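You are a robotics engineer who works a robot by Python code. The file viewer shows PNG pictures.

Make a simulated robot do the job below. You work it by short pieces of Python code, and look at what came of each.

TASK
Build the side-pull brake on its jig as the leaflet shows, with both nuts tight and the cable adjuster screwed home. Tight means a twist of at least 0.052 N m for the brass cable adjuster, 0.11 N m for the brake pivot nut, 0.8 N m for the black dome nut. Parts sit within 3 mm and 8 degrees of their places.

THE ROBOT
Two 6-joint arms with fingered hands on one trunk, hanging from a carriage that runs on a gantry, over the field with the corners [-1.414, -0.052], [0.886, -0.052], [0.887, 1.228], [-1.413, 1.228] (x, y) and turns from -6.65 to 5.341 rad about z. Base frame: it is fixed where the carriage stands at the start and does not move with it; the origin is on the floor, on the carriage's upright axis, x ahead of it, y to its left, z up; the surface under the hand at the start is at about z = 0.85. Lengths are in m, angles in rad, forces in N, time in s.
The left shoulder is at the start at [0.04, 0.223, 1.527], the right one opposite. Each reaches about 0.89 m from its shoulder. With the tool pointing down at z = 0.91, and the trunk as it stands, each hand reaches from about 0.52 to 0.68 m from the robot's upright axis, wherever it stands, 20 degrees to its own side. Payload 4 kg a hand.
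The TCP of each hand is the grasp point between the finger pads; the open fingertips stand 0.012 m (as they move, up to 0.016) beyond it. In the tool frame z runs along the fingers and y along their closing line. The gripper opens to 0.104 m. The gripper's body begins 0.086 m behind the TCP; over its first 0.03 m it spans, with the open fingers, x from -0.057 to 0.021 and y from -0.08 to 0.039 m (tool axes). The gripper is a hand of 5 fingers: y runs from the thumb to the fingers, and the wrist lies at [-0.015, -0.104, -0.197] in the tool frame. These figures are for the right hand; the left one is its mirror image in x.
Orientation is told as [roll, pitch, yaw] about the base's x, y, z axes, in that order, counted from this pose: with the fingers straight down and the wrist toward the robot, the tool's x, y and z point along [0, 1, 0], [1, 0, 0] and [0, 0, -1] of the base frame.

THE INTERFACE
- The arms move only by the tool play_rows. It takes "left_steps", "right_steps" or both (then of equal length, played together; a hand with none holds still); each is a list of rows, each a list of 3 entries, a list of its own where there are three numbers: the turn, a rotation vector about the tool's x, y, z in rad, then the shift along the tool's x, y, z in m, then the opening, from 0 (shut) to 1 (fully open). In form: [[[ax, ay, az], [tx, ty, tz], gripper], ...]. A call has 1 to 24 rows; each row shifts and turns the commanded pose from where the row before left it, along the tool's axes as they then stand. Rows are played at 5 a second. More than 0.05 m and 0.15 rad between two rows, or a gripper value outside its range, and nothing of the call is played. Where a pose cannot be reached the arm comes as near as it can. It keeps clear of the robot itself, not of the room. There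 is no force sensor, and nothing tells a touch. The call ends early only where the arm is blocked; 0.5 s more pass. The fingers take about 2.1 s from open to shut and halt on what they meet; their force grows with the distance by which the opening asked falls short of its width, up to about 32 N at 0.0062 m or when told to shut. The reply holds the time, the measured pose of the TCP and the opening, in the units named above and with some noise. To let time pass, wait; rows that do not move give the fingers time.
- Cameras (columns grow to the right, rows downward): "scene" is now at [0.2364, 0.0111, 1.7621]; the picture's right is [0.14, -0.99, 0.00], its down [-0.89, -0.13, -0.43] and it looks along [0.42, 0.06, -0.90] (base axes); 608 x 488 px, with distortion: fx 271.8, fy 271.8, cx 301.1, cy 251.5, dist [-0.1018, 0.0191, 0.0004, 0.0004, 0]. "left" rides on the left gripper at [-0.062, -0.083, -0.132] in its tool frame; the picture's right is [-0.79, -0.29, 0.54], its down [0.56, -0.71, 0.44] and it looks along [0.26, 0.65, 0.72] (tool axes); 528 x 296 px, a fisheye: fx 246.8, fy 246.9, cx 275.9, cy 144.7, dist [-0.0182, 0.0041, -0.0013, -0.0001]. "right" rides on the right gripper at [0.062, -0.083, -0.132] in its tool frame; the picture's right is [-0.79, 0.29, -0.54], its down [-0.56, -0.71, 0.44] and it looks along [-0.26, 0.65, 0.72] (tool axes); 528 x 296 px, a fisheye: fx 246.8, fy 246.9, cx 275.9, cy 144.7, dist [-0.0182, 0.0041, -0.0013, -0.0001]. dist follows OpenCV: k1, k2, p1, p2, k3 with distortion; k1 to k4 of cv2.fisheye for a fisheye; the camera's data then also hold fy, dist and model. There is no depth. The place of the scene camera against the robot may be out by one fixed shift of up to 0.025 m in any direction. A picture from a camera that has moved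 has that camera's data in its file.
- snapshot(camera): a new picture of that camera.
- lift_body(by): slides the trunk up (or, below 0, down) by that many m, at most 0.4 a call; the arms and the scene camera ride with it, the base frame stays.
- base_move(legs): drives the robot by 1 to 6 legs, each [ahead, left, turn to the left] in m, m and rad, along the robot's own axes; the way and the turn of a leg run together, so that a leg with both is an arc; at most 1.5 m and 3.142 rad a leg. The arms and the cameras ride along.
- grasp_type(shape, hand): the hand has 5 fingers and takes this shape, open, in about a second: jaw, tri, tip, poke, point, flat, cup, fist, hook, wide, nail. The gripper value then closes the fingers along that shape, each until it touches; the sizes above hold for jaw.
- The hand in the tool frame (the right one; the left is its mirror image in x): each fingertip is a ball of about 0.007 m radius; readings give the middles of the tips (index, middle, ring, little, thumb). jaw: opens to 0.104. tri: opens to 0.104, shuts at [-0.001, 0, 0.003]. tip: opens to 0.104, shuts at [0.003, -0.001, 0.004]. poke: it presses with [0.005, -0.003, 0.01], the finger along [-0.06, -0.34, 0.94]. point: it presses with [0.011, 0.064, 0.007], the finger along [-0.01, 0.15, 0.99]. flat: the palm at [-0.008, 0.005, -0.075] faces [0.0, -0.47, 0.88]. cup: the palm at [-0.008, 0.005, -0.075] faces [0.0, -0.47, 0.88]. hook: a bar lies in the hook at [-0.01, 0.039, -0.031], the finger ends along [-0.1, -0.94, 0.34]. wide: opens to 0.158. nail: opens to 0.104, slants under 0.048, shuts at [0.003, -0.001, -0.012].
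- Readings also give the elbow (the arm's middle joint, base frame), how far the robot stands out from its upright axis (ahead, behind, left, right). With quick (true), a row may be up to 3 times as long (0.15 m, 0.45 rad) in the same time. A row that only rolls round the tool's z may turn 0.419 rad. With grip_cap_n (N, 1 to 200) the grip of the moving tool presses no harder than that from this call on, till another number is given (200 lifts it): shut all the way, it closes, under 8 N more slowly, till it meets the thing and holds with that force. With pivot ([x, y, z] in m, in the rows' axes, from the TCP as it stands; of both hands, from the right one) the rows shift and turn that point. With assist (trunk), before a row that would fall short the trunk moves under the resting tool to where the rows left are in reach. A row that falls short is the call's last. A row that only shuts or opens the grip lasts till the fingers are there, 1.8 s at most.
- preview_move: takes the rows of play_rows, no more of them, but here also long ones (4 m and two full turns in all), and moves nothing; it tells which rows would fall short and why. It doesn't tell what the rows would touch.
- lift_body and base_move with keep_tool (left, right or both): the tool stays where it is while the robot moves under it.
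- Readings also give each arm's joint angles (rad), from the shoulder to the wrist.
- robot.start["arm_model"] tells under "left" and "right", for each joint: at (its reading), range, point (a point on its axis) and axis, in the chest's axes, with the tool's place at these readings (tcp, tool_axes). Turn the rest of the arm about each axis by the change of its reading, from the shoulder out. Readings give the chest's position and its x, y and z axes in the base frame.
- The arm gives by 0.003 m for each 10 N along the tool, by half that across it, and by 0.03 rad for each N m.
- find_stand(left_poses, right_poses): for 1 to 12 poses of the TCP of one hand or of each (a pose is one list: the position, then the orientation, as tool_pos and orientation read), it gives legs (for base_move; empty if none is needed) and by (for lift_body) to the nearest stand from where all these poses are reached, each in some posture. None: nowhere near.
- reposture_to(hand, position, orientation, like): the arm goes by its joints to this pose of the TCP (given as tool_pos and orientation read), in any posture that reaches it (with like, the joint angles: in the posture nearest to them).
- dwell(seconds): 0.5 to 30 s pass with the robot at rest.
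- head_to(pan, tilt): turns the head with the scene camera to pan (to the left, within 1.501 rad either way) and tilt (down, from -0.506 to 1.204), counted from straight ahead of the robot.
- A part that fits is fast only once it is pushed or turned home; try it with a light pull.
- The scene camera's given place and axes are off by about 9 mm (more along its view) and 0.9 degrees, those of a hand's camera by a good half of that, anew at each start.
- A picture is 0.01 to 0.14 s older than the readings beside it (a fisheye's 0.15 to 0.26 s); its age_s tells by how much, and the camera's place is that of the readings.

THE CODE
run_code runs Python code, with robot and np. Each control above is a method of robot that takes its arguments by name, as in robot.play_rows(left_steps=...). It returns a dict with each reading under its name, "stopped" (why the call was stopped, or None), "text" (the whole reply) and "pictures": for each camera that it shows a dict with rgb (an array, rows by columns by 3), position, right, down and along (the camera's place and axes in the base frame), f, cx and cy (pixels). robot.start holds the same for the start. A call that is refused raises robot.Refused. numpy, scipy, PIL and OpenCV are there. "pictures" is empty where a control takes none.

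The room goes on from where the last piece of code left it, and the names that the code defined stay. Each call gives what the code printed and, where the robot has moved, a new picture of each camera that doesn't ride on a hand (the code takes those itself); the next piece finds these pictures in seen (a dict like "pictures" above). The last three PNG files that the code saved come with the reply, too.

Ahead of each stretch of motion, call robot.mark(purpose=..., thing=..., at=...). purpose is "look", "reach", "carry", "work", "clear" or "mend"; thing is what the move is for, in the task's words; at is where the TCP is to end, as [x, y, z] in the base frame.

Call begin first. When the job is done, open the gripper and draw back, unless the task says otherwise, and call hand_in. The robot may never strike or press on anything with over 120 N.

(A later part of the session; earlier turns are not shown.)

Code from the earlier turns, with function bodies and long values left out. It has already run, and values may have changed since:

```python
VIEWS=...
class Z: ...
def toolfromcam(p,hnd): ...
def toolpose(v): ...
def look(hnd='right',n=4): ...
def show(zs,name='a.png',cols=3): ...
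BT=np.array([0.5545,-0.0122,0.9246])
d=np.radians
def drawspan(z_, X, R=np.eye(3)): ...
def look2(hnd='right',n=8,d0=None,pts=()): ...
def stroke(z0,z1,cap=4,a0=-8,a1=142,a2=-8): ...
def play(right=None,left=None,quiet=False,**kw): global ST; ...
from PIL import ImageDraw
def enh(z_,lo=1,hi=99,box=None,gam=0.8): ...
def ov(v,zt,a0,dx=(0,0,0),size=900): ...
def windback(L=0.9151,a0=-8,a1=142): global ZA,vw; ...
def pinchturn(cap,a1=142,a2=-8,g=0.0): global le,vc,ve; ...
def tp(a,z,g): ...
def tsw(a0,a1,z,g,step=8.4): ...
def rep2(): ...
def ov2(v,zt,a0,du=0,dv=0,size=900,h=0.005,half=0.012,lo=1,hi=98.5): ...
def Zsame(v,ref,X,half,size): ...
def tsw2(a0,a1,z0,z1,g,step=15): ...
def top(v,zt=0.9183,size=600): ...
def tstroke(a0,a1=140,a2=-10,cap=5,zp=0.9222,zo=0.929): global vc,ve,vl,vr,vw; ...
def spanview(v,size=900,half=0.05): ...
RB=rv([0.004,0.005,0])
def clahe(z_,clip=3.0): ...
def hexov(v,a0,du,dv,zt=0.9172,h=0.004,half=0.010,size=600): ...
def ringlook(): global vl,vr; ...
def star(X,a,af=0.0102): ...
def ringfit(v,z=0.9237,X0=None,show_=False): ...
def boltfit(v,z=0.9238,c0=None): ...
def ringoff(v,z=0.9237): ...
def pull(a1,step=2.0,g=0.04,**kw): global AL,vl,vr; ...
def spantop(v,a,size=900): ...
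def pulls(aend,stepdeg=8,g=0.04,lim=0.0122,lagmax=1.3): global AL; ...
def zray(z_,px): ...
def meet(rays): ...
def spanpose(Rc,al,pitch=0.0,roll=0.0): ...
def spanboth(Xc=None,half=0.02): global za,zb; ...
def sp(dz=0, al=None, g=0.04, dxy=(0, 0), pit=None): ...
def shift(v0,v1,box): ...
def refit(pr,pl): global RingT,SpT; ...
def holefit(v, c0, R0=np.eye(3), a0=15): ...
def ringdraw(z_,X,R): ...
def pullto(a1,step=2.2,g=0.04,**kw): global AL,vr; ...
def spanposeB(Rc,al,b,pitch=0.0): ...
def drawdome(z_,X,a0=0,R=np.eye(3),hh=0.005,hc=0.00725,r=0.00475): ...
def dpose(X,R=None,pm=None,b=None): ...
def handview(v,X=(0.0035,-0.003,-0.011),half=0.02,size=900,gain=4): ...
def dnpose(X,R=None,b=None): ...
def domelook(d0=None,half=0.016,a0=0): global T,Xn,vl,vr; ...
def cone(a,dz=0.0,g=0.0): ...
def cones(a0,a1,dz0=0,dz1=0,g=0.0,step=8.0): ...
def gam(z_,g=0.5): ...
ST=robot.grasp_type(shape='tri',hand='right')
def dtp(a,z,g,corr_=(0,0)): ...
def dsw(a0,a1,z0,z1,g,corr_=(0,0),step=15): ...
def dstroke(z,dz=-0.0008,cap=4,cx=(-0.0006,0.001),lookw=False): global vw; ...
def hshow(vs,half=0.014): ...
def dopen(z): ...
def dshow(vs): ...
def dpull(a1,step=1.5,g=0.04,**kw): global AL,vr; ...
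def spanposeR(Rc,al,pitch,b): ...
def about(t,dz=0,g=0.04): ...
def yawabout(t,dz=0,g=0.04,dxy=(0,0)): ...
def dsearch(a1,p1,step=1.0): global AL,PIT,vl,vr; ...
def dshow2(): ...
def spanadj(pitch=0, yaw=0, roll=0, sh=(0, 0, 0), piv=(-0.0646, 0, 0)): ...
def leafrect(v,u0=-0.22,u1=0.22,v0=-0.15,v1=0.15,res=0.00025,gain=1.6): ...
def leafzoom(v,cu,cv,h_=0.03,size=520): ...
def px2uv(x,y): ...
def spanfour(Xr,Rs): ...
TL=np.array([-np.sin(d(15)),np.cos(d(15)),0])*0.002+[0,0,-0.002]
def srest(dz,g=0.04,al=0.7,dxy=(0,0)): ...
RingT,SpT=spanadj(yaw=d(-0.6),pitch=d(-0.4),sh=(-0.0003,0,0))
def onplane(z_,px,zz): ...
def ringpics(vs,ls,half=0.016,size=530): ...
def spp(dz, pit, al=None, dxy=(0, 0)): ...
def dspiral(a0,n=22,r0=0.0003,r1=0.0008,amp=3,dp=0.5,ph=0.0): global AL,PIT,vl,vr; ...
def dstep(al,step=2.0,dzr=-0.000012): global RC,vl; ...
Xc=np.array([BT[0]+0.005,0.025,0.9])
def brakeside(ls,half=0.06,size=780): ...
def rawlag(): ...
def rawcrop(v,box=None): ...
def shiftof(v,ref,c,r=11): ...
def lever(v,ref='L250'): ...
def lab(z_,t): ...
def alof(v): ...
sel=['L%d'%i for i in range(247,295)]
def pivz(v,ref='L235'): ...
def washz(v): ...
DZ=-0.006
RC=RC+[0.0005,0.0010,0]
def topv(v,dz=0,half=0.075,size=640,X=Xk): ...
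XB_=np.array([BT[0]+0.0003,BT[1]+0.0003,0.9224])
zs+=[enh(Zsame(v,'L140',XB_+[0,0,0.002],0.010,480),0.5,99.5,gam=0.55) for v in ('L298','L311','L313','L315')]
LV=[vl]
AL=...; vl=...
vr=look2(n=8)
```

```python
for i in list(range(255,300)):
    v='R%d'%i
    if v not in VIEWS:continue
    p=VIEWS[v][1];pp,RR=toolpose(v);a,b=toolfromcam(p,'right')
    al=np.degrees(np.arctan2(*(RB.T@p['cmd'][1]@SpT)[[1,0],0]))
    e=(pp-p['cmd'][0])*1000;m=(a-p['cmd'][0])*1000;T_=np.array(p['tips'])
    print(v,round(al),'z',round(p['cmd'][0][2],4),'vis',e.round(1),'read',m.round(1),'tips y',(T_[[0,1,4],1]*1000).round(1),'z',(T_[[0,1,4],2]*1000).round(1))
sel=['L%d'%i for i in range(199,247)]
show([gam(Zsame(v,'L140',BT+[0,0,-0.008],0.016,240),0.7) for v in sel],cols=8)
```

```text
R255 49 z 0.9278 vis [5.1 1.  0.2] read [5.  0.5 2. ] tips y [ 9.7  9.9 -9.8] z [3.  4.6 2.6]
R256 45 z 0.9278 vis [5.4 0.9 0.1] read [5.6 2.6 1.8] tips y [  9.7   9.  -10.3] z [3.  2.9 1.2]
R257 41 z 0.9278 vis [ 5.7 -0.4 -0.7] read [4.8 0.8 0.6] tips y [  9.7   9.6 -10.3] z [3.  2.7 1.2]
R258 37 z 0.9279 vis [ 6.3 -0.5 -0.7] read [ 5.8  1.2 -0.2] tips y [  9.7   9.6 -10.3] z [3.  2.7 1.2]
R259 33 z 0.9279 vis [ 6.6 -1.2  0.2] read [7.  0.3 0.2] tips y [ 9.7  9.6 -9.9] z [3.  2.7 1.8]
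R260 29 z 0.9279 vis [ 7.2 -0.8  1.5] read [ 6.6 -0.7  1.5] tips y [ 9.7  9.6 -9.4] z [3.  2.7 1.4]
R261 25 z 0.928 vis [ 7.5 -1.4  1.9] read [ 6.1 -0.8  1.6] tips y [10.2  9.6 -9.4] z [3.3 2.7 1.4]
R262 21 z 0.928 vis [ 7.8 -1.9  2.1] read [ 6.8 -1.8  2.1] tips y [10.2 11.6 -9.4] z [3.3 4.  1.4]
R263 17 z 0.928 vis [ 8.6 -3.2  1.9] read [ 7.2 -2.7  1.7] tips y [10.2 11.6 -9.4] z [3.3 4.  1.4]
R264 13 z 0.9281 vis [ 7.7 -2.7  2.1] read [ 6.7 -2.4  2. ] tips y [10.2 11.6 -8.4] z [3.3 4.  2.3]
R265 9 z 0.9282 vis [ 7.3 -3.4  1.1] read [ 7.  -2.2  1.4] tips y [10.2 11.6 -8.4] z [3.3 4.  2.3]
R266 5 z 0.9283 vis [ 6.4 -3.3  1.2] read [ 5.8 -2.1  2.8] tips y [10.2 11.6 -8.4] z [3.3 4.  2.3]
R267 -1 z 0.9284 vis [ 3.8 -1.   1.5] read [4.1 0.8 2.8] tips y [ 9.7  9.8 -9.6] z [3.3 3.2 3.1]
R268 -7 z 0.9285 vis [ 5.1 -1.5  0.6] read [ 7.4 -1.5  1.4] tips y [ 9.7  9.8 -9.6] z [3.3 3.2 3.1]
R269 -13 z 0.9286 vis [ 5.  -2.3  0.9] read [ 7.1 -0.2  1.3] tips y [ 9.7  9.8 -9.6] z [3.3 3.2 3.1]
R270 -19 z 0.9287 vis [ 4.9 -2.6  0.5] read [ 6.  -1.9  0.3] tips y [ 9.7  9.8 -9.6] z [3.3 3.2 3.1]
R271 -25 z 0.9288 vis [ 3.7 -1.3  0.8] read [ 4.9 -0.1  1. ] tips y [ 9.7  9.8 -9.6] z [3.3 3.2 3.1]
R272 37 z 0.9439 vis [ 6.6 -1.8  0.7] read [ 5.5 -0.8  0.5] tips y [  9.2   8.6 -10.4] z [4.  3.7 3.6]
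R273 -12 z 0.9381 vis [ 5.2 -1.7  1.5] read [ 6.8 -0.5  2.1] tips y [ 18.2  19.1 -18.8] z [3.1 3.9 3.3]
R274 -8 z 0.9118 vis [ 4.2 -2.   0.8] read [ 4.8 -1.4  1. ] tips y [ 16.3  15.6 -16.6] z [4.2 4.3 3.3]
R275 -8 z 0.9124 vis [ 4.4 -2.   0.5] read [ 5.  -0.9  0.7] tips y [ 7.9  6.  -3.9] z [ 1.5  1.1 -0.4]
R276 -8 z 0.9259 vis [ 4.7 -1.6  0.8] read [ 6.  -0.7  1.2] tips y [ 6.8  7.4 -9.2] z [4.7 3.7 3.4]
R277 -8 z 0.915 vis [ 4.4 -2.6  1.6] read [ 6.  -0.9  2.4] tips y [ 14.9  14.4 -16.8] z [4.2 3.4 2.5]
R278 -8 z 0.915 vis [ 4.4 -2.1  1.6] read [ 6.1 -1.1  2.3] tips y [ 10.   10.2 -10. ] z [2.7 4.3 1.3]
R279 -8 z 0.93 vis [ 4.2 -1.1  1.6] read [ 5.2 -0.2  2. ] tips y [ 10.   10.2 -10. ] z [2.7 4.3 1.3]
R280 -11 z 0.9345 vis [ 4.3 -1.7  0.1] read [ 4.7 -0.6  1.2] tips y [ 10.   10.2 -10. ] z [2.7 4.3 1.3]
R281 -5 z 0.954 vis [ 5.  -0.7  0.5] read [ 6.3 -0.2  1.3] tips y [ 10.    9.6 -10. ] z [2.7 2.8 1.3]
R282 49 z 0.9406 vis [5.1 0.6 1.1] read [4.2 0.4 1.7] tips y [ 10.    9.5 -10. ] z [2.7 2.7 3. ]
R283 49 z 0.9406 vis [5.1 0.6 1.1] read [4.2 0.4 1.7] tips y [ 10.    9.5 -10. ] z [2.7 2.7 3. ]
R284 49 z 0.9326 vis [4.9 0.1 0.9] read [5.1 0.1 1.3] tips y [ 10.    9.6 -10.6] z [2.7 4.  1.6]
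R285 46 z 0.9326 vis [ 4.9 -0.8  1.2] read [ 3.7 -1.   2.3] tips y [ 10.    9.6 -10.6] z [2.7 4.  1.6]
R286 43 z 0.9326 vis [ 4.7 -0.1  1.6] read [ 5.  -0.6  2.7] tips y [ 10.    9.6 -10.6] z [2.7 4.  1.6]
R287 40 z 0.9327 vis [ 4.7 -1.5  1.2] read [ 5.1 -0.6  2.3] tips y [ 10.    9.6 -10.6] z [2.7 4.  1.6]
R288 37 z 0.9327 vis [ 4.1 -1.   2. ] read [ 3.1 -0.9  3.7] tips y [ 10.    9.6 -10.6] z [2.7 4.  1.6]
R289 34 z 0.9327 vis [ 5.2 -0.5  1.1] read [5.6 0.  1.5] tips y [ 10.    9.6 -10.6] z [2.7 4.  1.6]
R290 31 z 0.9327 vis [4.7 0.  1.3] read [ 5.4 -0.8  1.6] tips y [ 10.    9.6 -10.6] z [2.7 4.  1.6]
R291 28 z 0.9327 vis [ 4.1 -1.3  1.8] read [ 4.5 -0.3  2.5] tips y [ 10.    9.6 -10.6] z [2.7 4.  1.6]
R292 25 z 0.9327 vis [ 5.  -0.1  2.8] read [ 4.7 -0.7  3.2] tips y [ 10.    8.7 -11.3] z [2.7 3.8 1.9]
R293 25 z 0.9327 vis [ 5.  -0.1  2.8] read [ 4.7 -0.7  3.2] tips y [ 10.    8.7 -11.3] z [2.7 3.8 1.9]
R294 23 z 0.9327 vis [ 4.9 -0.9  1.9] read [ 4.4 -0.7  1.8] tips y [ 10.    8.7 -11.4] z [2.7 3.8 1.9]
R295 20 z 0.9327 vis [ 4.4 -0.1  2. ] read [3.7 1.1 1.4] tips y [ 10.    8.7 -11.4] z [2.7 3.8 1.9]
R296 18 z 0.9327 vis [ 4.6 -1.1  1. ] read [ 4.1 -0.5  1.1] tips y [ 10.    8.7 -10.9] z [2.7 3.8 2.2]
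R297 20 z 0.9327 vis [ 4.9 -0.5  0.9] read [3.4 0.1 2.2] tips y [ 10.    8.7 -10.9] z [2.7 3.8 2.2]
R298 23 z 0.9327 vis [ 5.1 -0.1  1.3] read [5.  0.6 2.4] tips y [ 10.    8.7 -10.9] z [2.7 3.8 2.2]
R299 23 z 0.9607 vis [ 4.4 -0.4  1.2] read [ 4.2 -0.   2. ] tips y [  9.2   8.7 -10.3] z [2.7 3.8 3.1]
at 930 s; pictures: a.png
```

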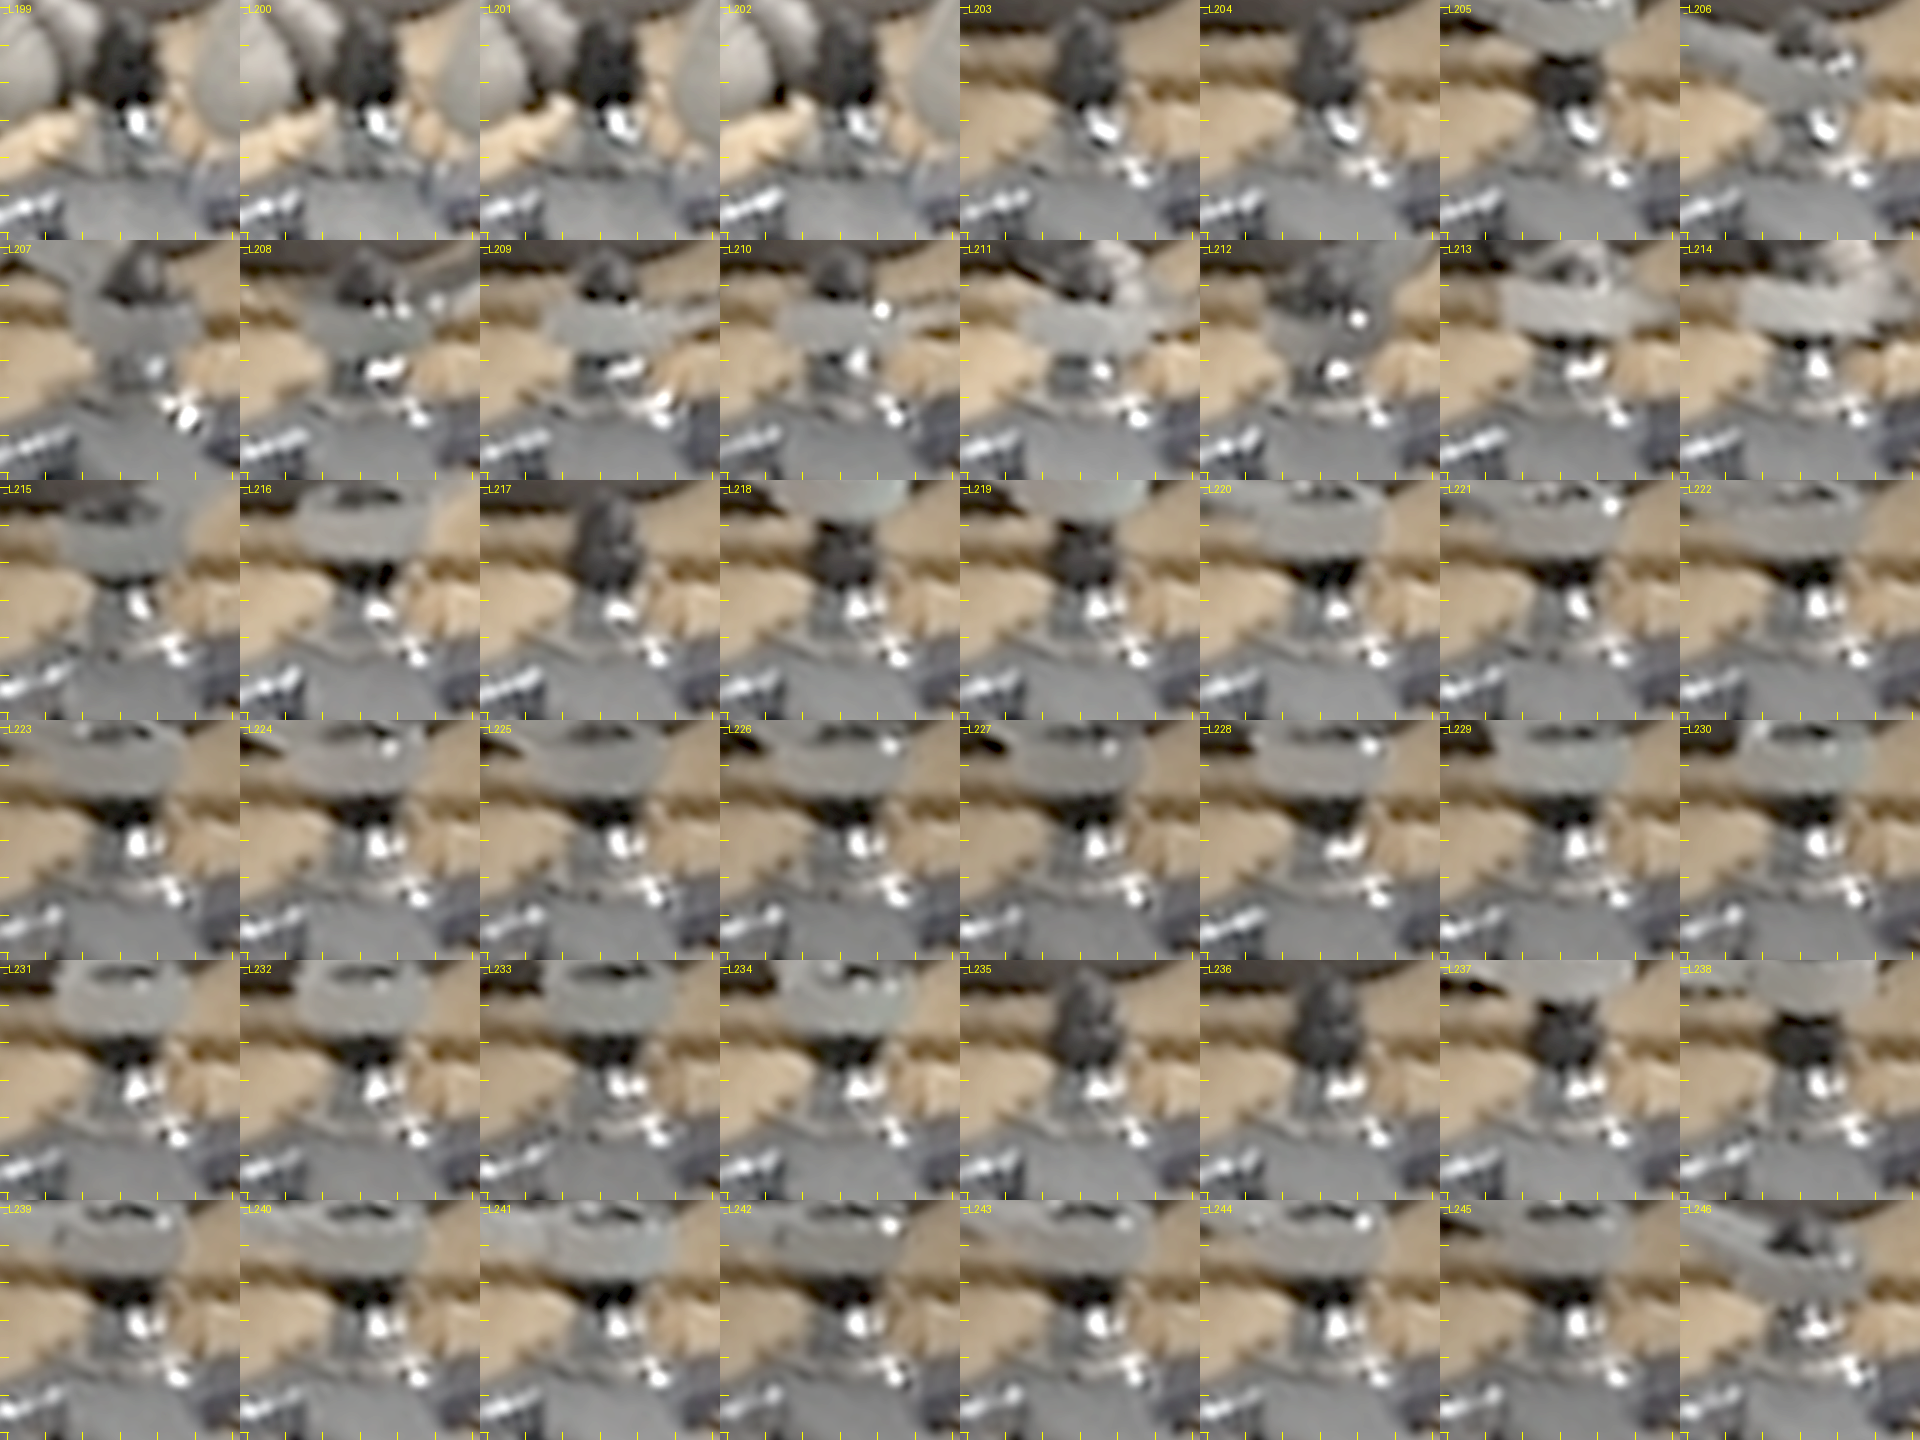

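```python
pp,RR=toolpose(vr);Xr=pp+RR@RingT;Rs=RR@SpT;print('ring-BT',((Xr-BT)*1000).round(1),'RC',RC,Rs[:,2].round(3))
zs=[]
for v in ('R374','R375','R376','R377'):
    z_=enh(Z(v,BT+[0,0,-0.002],0.016,'side',480),0.5,99.5,gam=0.7);z_.d=ImageDraw.Draw(z_.im);drawdome(z_,[BT[0],BT[1],0.922],d(30));z_.circ([BT[0],BT[1],0.9215],0.0087,(255,255,0));zs.append(z_)
for v in ('L309','L311','L315','L322'):
    z_=enh(Zsame(v,'L140',BT+[0,0,-0.002],0.016,480),0.5,99.5,gam=0.7);z_.d=ImageDraw.Draw(z_.im);drawdome(z_,np.array([BT[0],BT[1],0.922])+0.0011*np.array([-0.26,0.97,0]),d(30));zs.append(z_)
show(zs,cols=4)
show([drawspan(gam(Z(vr,Xr+Rs@[-0.03,0,0],0.045,'side',800),0.8),Xr,Rs),drawspan(gam(Zsame(vl,'L140',Xr+Rs@[-0.03,0,0],0.045,800),0.8),Xr+TL,Rs)],name='b.png',cols=2)
```

```text
ring-BT [ 1.1  1.  -5.8] RC [ 0.5546 -0.0123  0.9209] [0.011 0.    1.   ]
at 930 s; pictures: a.png, b.png
```

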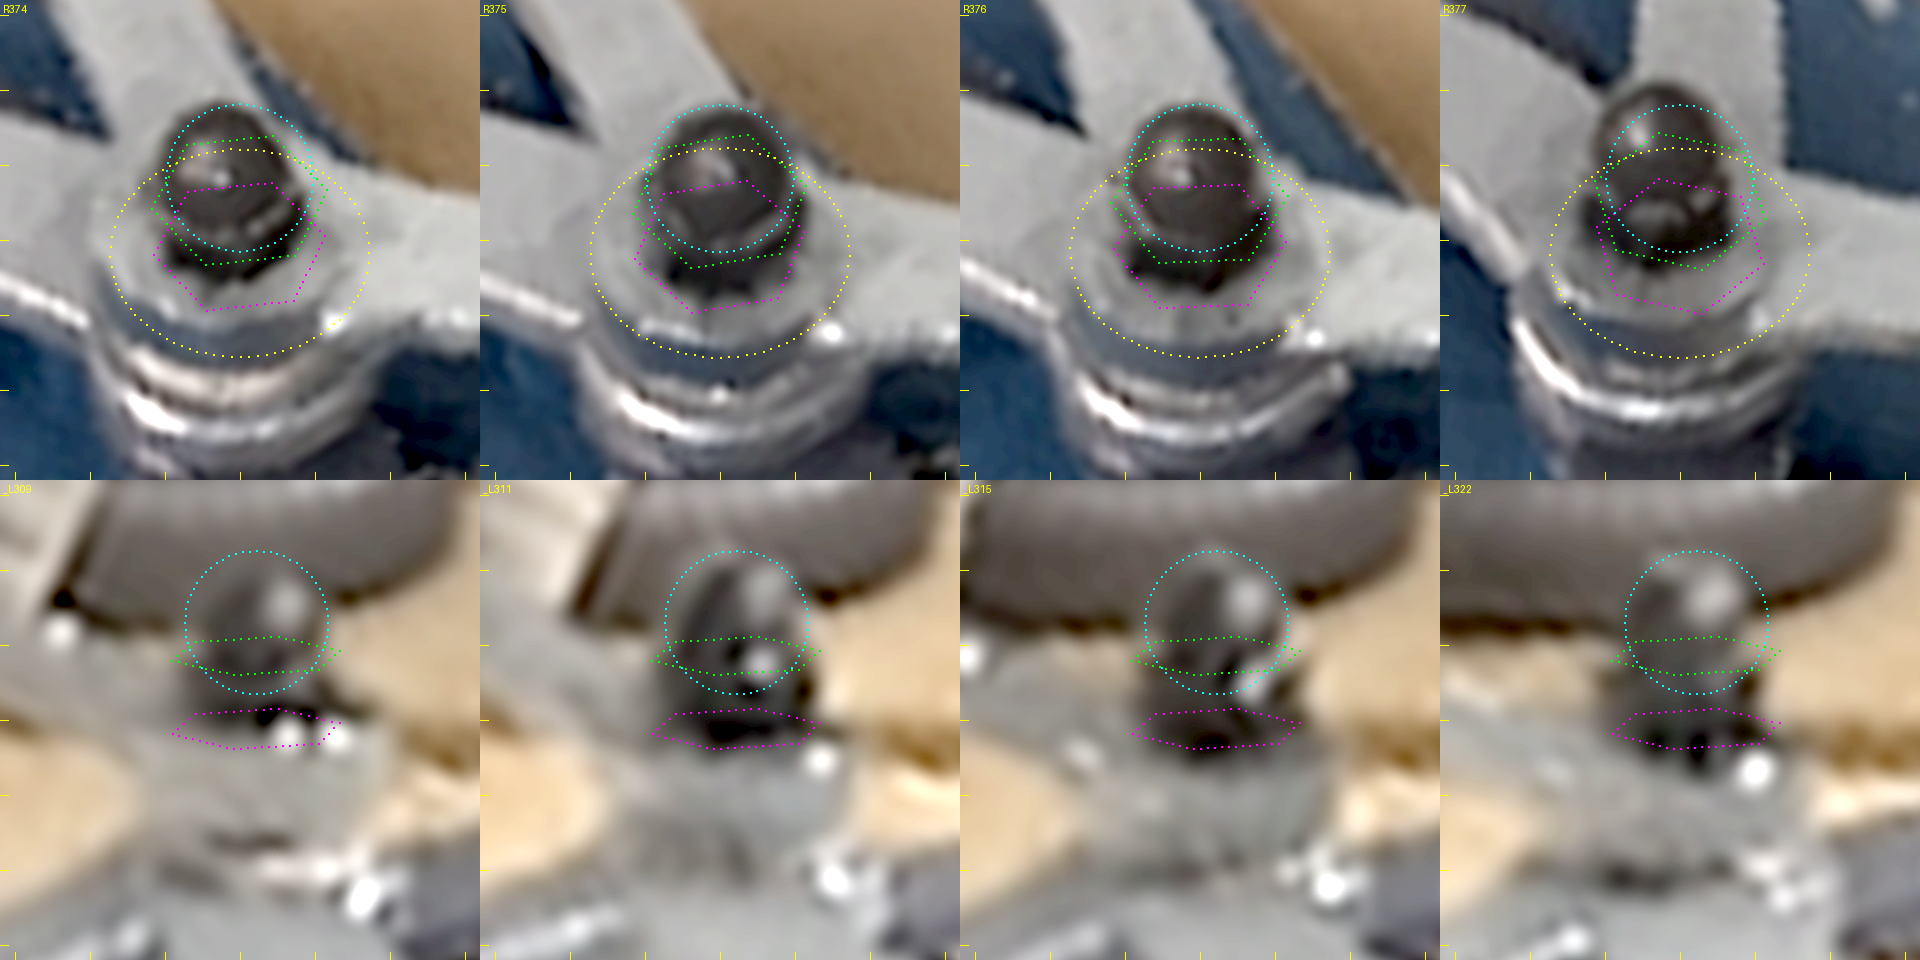

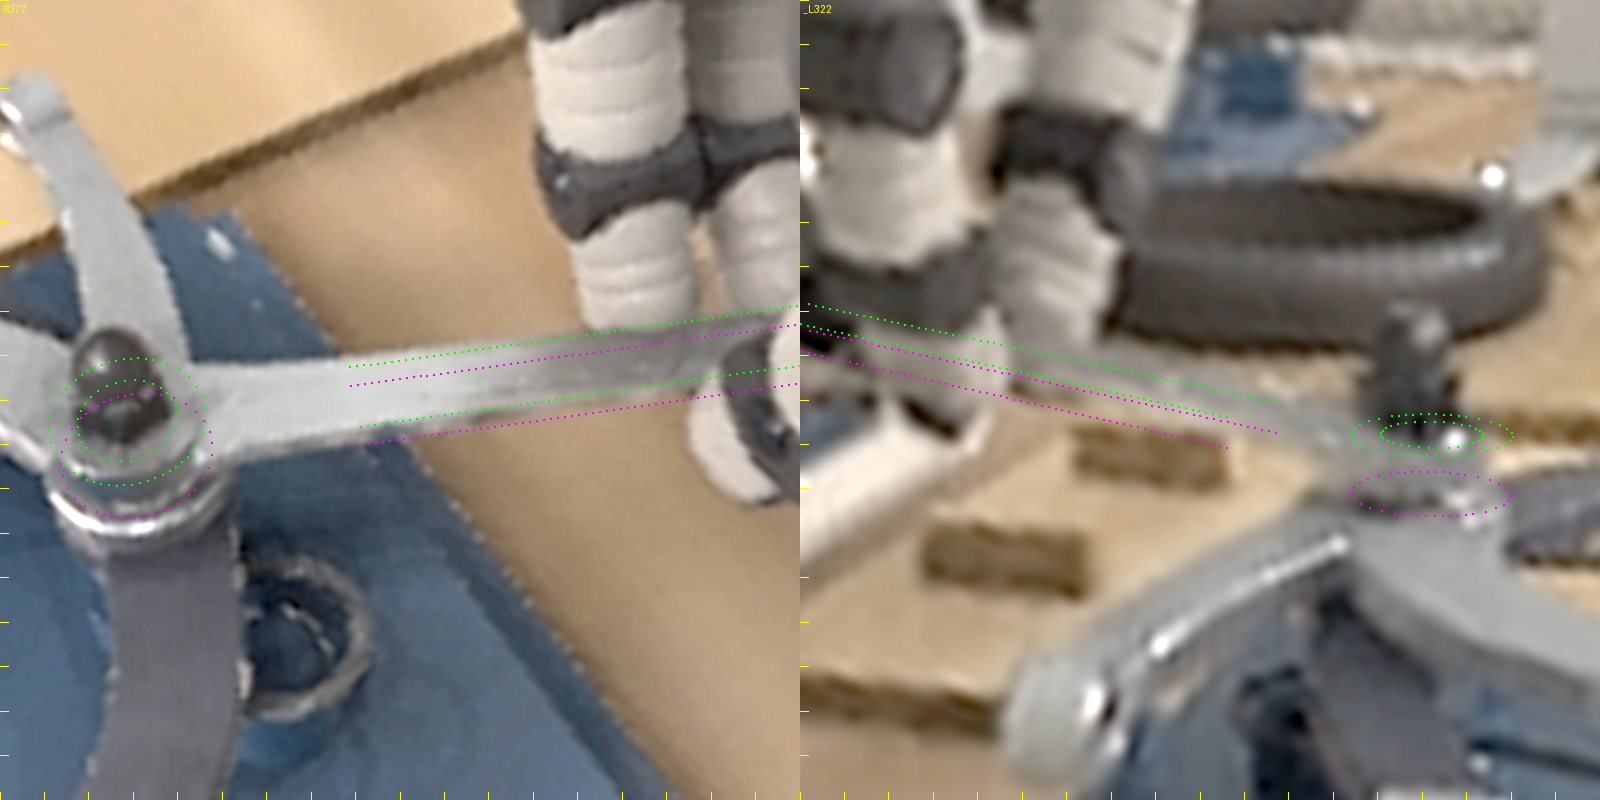

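```python
def wig(a0,a1,n,r=0.0006,ph=0.0,per=6.0,dz=None):
    global AL
    dz=DZ if dz is None else dz
    poses=[sp(dz,a0+(a1-a0)*(i+1)/n,dxy=(r*np.cos(ph+2*np.pi*i/per),r*np.sin(ph+2*np.pi*i/per))) for i in range(n)]
    play(right=poses+[sp(dz,a1)]*2,quiet=True);AL=a1
def chk():
    global vl
    vl=look('left',8);LV.append(vl);lv=lever(vl);w_=washz(vl);print(AL,lv,w_,np.array(ST['right_fingertips'])[[0,1,4],1]);return w_[0][1]
LV=[vl]
play(right=[sp(DZ,66,dxy=(-0.0006,-0.0001)),sp(DZ,64,dxy=(-0.0012,-0.0002))],quiet=True);RC=RC+[-0.0016,-0.0003,0]
wig(64,62,6,ph=np.pi/2);chk();vr=look2(n=8)
show([gam(Zsame(v,'L140',Xc,0.06,640),0.7) for v in LV+['L235']],cols=3)
z_=enh(Z(vr,BT+[0,0,-0.002],0.016,'side',600),0.5,99.5,gam=0.7);z_.d=ImageDraw.Draw(z_.im);drawdome(z_,[BT[0],BT[1],0.922],d(30));z_.circ([BT[0],BT[1],0.9215],0.0087,(255,255,0));show([z_],name='b.png')
```

```text
62 (2.9, 1.5) [(0.5, 3.0, 0.86), (0.1, 0.8, 0.71)] [ 0.0111  0.0081 -0.0103]
R378 ['scr_br', 'scr_fr'] delta [ 0.2 -0.1 -0.   0.4  0.3 -1.5] tool-cmd [4.8 0.4 3.6] [-5.1  3.2  5.1]
at 933 s; pictures: scene, a.png, b.png
```

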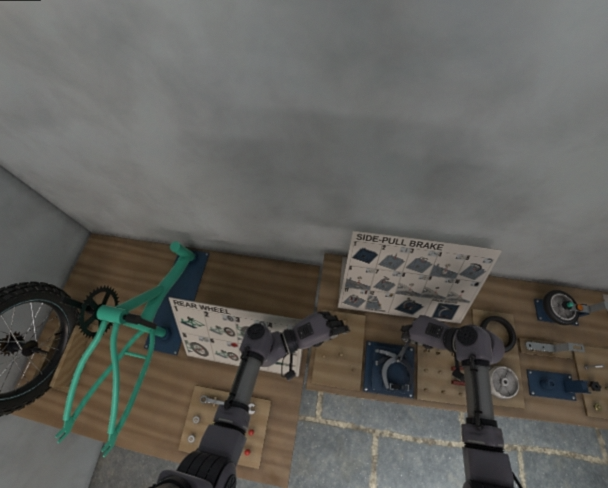

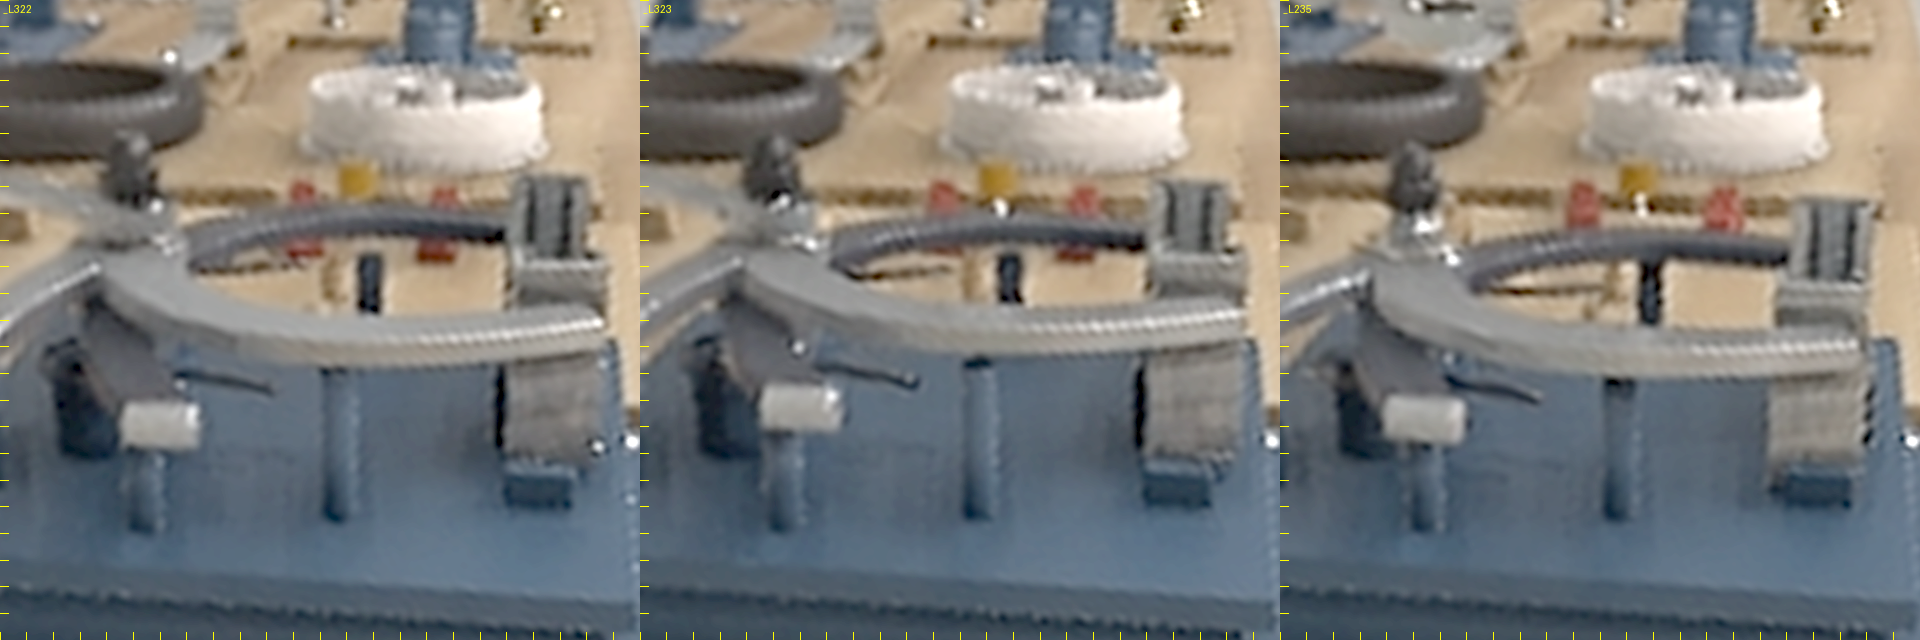

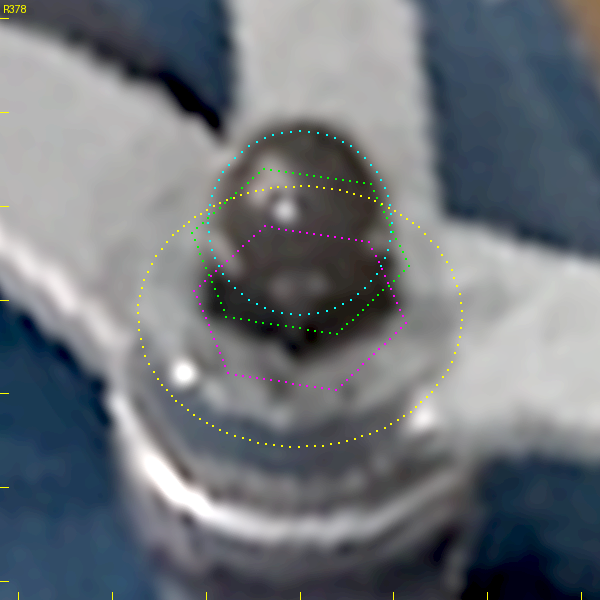

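```python
LV=[vl]
n=12;poses=[sp(-0.006-0.004*min(1,(i+1)/8),62,dxy=(-0.0003+0.0006*np.cos(2*np.pi*i/6),0.0006*np.sin(2*np.pi*i/6))) for i in range(n)]
RC=RC+[-0.0003,0,0];DZ=-0.010
play(right=poses+[sp(DZ,62)]*2,quiet=True);chk();vr=look2(n=8)
show([gam(Zsame(v,'L140',Xc,0.06,640),0.7) for v in LV+['L235']],cols=3)
pp,RR=toolpose(vr);Xr=pp+RR@RingT;Rs=RR@SpT
show([drawspan(gam(Z(vr,Xr+Rs@[-0.03,0,0],0.045,'side',800),0.8),Xr,Rs),drawspan(gam(Zsame(vl,'L140',Xr+Rs@[-0.03,0,0],0.045,800),0.8),Xr+TL,Rs)],name='b.png',cols=2)
```

```text
62 (2.5, 3.4) [(2.5, 3.6, 0.74), (0.0, -0.1, 0.66)] [ 0.0111  0.0095 -0.009 ]
R379 ['scr_br', 'scr_fr'] delta [-0.  -0.6  0.3  1.5  0.  -0.3] tool-cmd [ 3.9 -0.5  3.2] [-4.9  1.6  4.7]
at 936 s; pictures: scene, a.png, b.png
```

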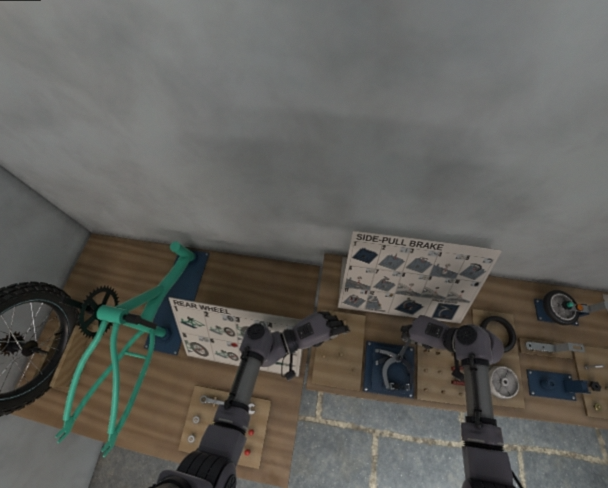

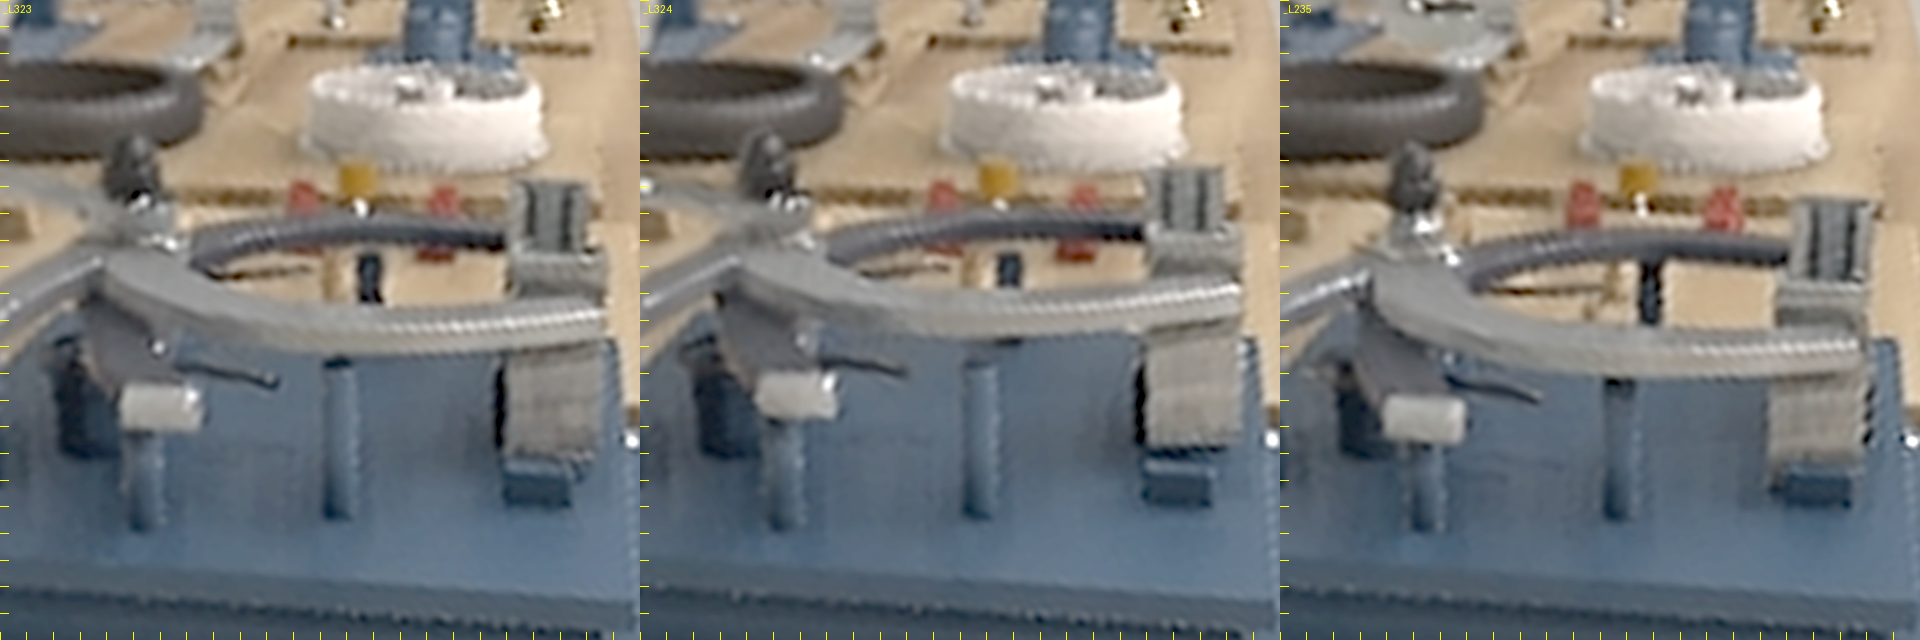

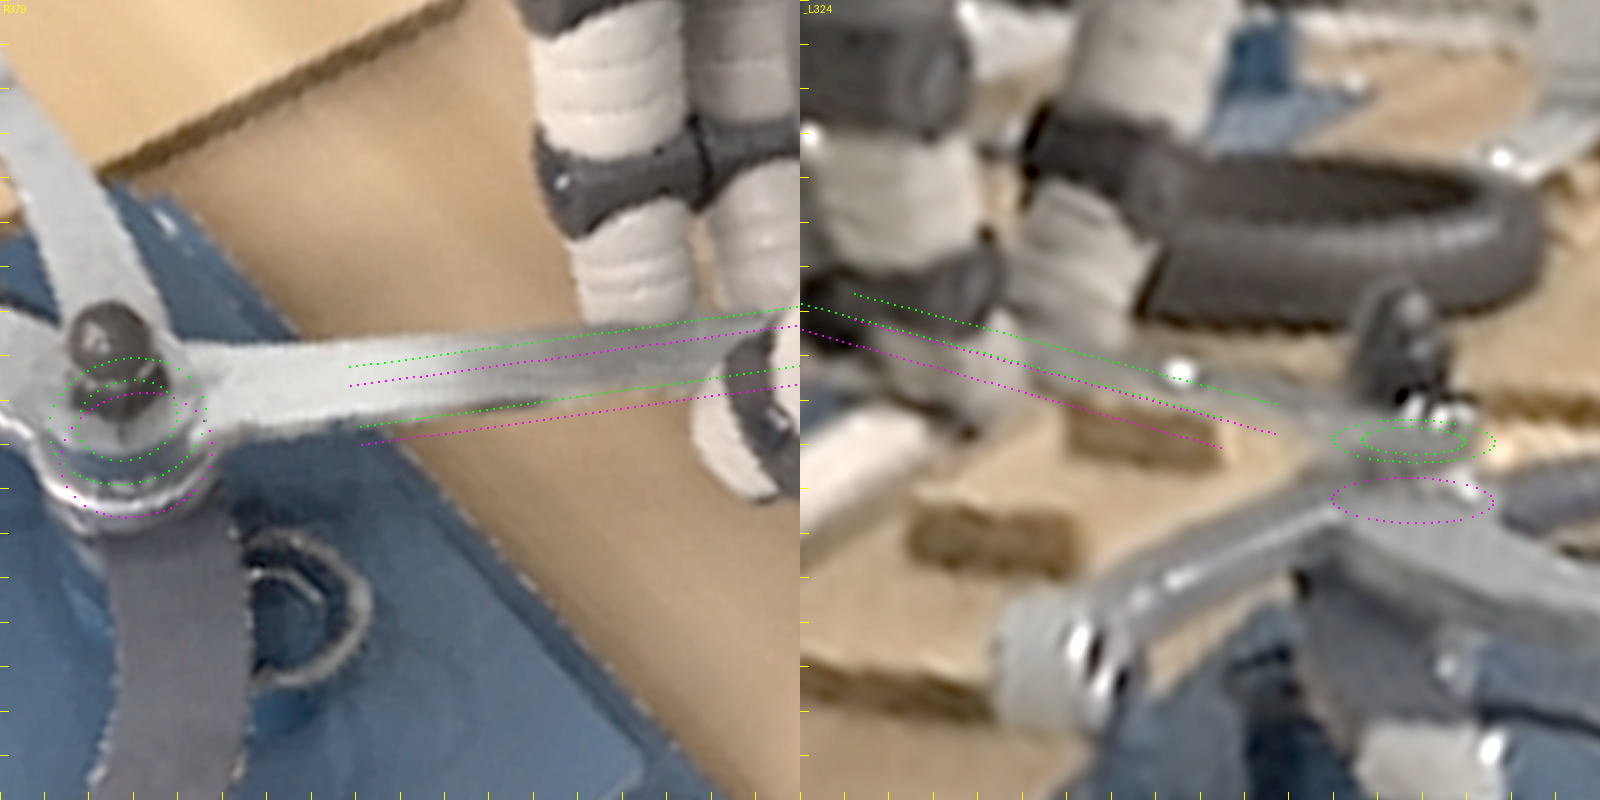

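```python
def legs(v):
    A=np.array(Zsame(v,'L140',Xc,0.06,780).im).astype(np.float32).mean(2)
    # far spring leg: dark line on the board
    ys=[]
    for x0,x1 in ((275,305),(330,370)):
        c=A[322:372,x0:x1].mean(1);c=c-np.convolve(np.pad(c,8,'edge'),np.ones(17)/17,'valid');ys.append(322+np.argmin(c))
    return ys
for i in [140,199,203,206,207,208,209,210,211,212,213,217,235]+list(range(246,325)):
    v='L%d'%i;w_=washz(v);print(v,w_[0],lever(v),legs(v))
```

```text
L140 (0.3, -0.1, 0.95) (-1.2, -0.4) [np.int64(355), np.int64(352)]
L199 (0.9, -0.4, 0.96) (-3.4, -0.3) [np.int64(357), np.int64(357)]
L203 (1.1, -0.4, 0.96) (-3.0, -0.2) [np.int64(357), np.int64(356)]
L206 (0.8, -0.3, 0.95) (-3.2, -0.1) [np.int64(356), np.int64(356)]
L207 (1.2, -0.2, 0.93) (-3.0, 0.2) [np.int64(356), np.int64(356)]
L208 (0.5, -0.2, 0.94) (-4.0, -1.0) [np.int64(355), np.int64(355)]
L209 (0.2, 0.0, 0.94) (1.1, 0.2) [np.int64(355), np.int64(352)]
L210 (-0.4, 0.2, 0.93) (0.4, 0.5) [np.int64(354), np.int64(351)]
L211 (0.0, 0.0, 0.97) (0.7, 0.4) [np.int64(355), np.int64(352)]
L212 (0.0, 0.1, 0.96) (0.5, -0.3) [np.int64(354), np.int64(352)]
L213 (-0.1, -0.2, 0.95) (0.6, 0.1) [np.int64(356), np.int64(354)]
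L217 (0.1, 0.0, 0.98) (0.4, -0.3) [np.int64(355), np.int64(353)]
L235 (0.0, 0.0, 1.0) (0.3, -0.2) [np.int64(355), np.int64(354)]
L246 (-0.4, -0.1, 0.95) (-0.3, -0.2) [np.int64(356), np.int64(354)]
L247 (-0.3, -0.1, 0.95) (-0.3, 0.9) [np.int64(356), np.int64(353)]
L248 (0.0, -0.1, 0.98) (0.2, -0.3) [np.int64(355), np.int64(354)]
L249 (-0.5, 0.1, 0.96) (0.0, 0.0) [np.int64(355), np.int64(353)]
L250 (-0.5, 0.1, 0.96) (0.0, 0.0) [np.int64(355), np.int64(353)]
L251 (-0.6, 0.0, 0.97) (-0.3, 0.1) [np.int64(355), np.int64(354)]
L252 (0.2, 0.0, 0.94) (-0.1, 0.3) [np.int64(355), np.int64(354)]
L253 (-0.4, 0.1, 0.93) (-0.7, 0.5) [np.int64(355), np.int64(355)]
L254 (0.2, -0.1, 0.89) (0.0, 0.4) [np.int64(355), np.int64(356)]
L255 (0.7, 0.0, 0.89) (0.9, 0.4) [np.int64(355), np.int64(355)]
L256 (0.4, 0.1, 0.91) (0.4, 0.3) [np.int64(354), np.int64(355)]
L257 (0.9, 0.3, 0.89) (0.1, 0.7) [np.int64(353), np.int64(353)]
L258 (-0.3, 0.1, 0.88) (-0.4, 1.7) [np.int64(355), np.int64(355)]
L259 (0.0, -0.1, 0.81) (-0.3, 2.3) [np.int64(356), np.int64(357)]
L260 (0.1, -0.2, 0.84) (-0.6, 2.0) [np.int64(357), np.int64(357)]
L261 (0.0, 0.1, 0.94) (-0.3, -0.5) [np.int64(355), np.int64(354)]
L262 (0.0, 0.1, 0.94) (-0.3, -0.5) [np.int64(355), np.int64(354)]
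L263 (0.0, 0.0, 0.97) (-0.6, -0.8) [np.int64(355), np.int64(354)]
L264 (0.0, -0.1, 0.96) (-0.8, -0.7) [np.int64(355), np.int64(356)]
L265 (0.0, 0.0, 0.96) (-0.9, -0.7) [np.int64(355), np.int64(355)]
L266 (0.1, 0.1, 0.95) (-0.7, -0.8) [np.int64(355), np.int64(354)]
L267 (0.0, 0.0, 0.96) (-0.6, -0.9) [np.int64(355), np.int64(354)]
L268 (0.1, 0.0, 0.95) (-0.5, -1.2) [np.int64(355), np.int64(354)]
L269 (-0.6, 0.7, 0.89) (3.2, -0.4) [np.int64(351), np.int64(348)]
L270 (-0.5, 0.8, 0.9) (2.9, -0.5) [np.int64(350), np.int64(347)]
L271 (-0.4, 0.6, 0.89) (3.2, -0.5) [np.int64(351), np.int64(347)]
L272 (-0.3, 0.7, 0.9) (2.9, -0.6) [np.int64(351), np.int64(347)]
L273 (-0.4, 0.5, 0.9) (2.4, -0.7) [np.int64(352), np.int64(348)]
L274 (-0.2, 0.4, 0.93) (1.7, -0.9) [np.int64(353), np.int64(350)]
L275 (0.0, 0.3, 0.93) (0.4, -1.0) [np.int64(353), np.int64(352)]
L276 (0.3, 0.2, 0.94) (-0.6, -1.3) [np.int64(354), np.int64(353)]
L277 (1.3, 0.4, 0.91) (-0.5, -1.3) [np.int64(353), np.int64(352)]
L278 (1.4, 0.5, 0.94) (-0.7, -1.4) [np.int64(352), np.int64(351)]
L279 (1.2, 0.6, 0.95) (-0.5, -1.5) [np.int64(351), np.int64(350)]
L280 (1.5, 0.6, 0.95) (-0.7, -1.7) [np.int64(351), np.int64(350)]
L281 (0.7, 0.9, 0.91) (-0.8, -1.6) [np.int64(350), np.int64(348)]
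L282 (0.2, 1.3, 0.92) (-1.1, -1.4) [np.int64(347), np.int64(346)]
L283 (-0.2, 1.5, 0.91) (0.0, -1.1) [np.int64(346), np.int64(343)]
L284 (-0.5, 1.7, 0.94) (1.6, -1.1) [np.int64(344), np.int64(341)]
L285 (-0.8, 2.0, 0.94) (2.7, -1.2) [np.int64(343), np.int64(338)]
L286 (0.2, 2.3, 0.85) (3.0, -1.0) [np.int64(341), np.int64(335)]
L287 (0.3, 2.0, 0.88) (3.3, -1.2) [np.int64(342), np.int64(337)]
L288 (0.3, 1.7, 0.92) (2.6, -1.4) [np.int64(344), np.int64(339)]
L289 (1.2, 1.9, 0.93) (1.8, -1.5) [np.int64(343), np.int64(339)]
L290 (1.3, 1.8, 0.93) (0.8, -1.6) [np.int64(344), np.int64(341)]
L291 (0.3, 2.0, 0.92) (3.5, -0.6) [np.int64(343), np.int64(338)]
L292 (0.7, 2.1, 0.9) (3.3, -0.4) [np.int64(342), np.int64(338)]
L293 (0.9, 2.1, 0.9) (3.3, -0.3) [np.int64(342), np.int64(338)]
L294 (0.9, 2.1, 0.9) (3.3, -0.3) [np.int64(342), np.int64(338)]
L295 (1.2, 2.4, 0.9) (-4.2, -0.3) [np.int64(340), np.int64(337)]
L296 (1.1, 2.5, 0.85) (-4.2, -0.1) [np.int64(339), np.int64(336)]
L297 (1.2, 2.4, 0.91) (-4.0, 0.0) [np.int64(340), np.int64(338)]
L298 (1.4, 2.0, 0.84) (-3.4, -0.5) [np.int64(342), np.int64(340)]
L299 (1.6, 2.4, 0.85) (-4.1, -0.1) [np.int64(340), np.int64(338)]
L300 (1.5, 2.3, 0.85) (-3.8, -0.1) [np.int64(340), np.int64(338)]
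L301 (1.3, 2.4, 0.87) (-3.9, -0.1) [np.int64(340), np.int64(338)]
L302 (1.1, 2.2, 0.88) (-3.8, 0.1) [np.int64(341), np.int64(338)]
L303 (1.4, 2.4, 0.83) (-3.7, -0.2) [np.int64(339), np.int64(337)]
L304 (1.5, 2.4, 0.86) (-3.8, 0.0) [np.int64(340), np.int64(337)]
L305 (1.9, 2.4, 0.83) (-3.8, -0.2) [np.int64(340), np.int64(338)]
L306 (1.4, 2.4, 0.82) (-3.6, -0.2) [np.int64(339), np.int64(338)]
L307 (3.0, 2.6, 0.76) (-2.5, -0.2) [np.int64(339), np.int64(336)]
L308 (0.4, 2.7, 0.85) (-0.6, -0.3) [np.int64(338), np.int64(335)]
L309 (0.4, 2.7, 0.89) (0.8, -0.4) [np.int64(338), np.int64(334)]
L310 (0.3, 2.8, 0.85) (0.6, -0.1) [np.int64(337), np.int64(333)]
L311 (1.1, 2.2, 0.86) (0.0, 2.9) [np.int64(342), np.int64(338)]
L312 (0.9, 2.7, 0.83) (3.2, 0.5) [np.int64(339), np.int64(335)]
L313 (0.5, 2.8, 0.79) (3.0, 0.2) [np.int64(338), np.int64(333)]
L314 (0.6, 3.1, 0.84) (3.0, 0.1) [np.int64(335), np.int64(330)]
L315 (0.4, 2.8, 0.81) (3.1, 0.5) [np.int64(338), np.int64(333)]
L316 (0.7, 3.1, 0.86) (3.1, -0.4) [np.int64(336), np.int64(331)]
L317 (1.8, 3.5, 0.81) (2.6, 0.0) [np.int64(334), np.int64(329)]
L318 (0.4, 3.3, 0.8) (2.8, -0.3) [np.int64(334), np.int64(328)]
L319 (-0.5, 3.9, 0.76) (2.3, -0.3) [np.int64(331), np.int64(326)]
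L320 (0.0, 4.1, 0.84) (2.6, -0.5) [np.int64(330), np.int64(325)]
L321 (0.4, 3.9, 0.84) (2.9, -0.9) [np.int64(331), np.int64(325)]
L322 (0.9, 4.2, 0.8) (2.9, -1.2) [np.int64(330), np.int64(325)]
L323 (0.5, 3.0, 0.86) (2.9, 1.5) [np.int64(337), np.int64(330)]
L324 (2.5, 3.6, 0.74) (2.5, 3.4) [np.int64(334), np.int64(327)]
at 936 s; pictures: none, as the robot has not moved
```

```python
LV=[vl];RC=RC+[0.0004,0.0002,0]
poses=[sp(z_,a) for z_,a in ((-0.009,60),(-0.008,58),(-0.007,56),(-0.0068,53),(-0.0068,50),(-0.0068,47),(-0.0068,44),(-0.0068,44),(-0.0068,44))]
play(right=poses,quiet=True);DZ=-0.0068;AL=44;chk();vr=look2(n=8)
def domeview(v,a=None,size=480,zb=0.922,half=0.014):
    z_=enh(Z(v,[BT[0],BT[1],zb+0.002],half,'side',size),0.5,99.5,gam=0.6);z_.d=ImageDraw.Draw(z_.im)
    if a is not None:drawdome(z_,[BT[0],BT[1],zb],d(a-30));z_.circ([BT[0],BT[1],zb-0.0005],0.0087,(255,255,0));lab(z_,str(a))
    return z_
show([gam(Zsame(v,'L140',Xc,0.06,640),0.7) for v in LV+['L235']]+[domeview('R379',None,640),domeview(vr,None,640),domeview(vr,40,640)],cols=3)
```

```text
44 (-3.0, 1.5) [(0.1, 2.8, 0.85), (0.3, 0.1, 0.71)] [ 0.0111  0.0095 -0.009 ]
R380 ['scr_br', 'scr_fr'] delta [ 0.4 -0.5  0.1  1.2  0.5 -0.9] tool-cmd [ 5.8 -0.2  3.7] [-4.7 -1.   5. ]
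at 938 s; pictures: scene, a.png
```

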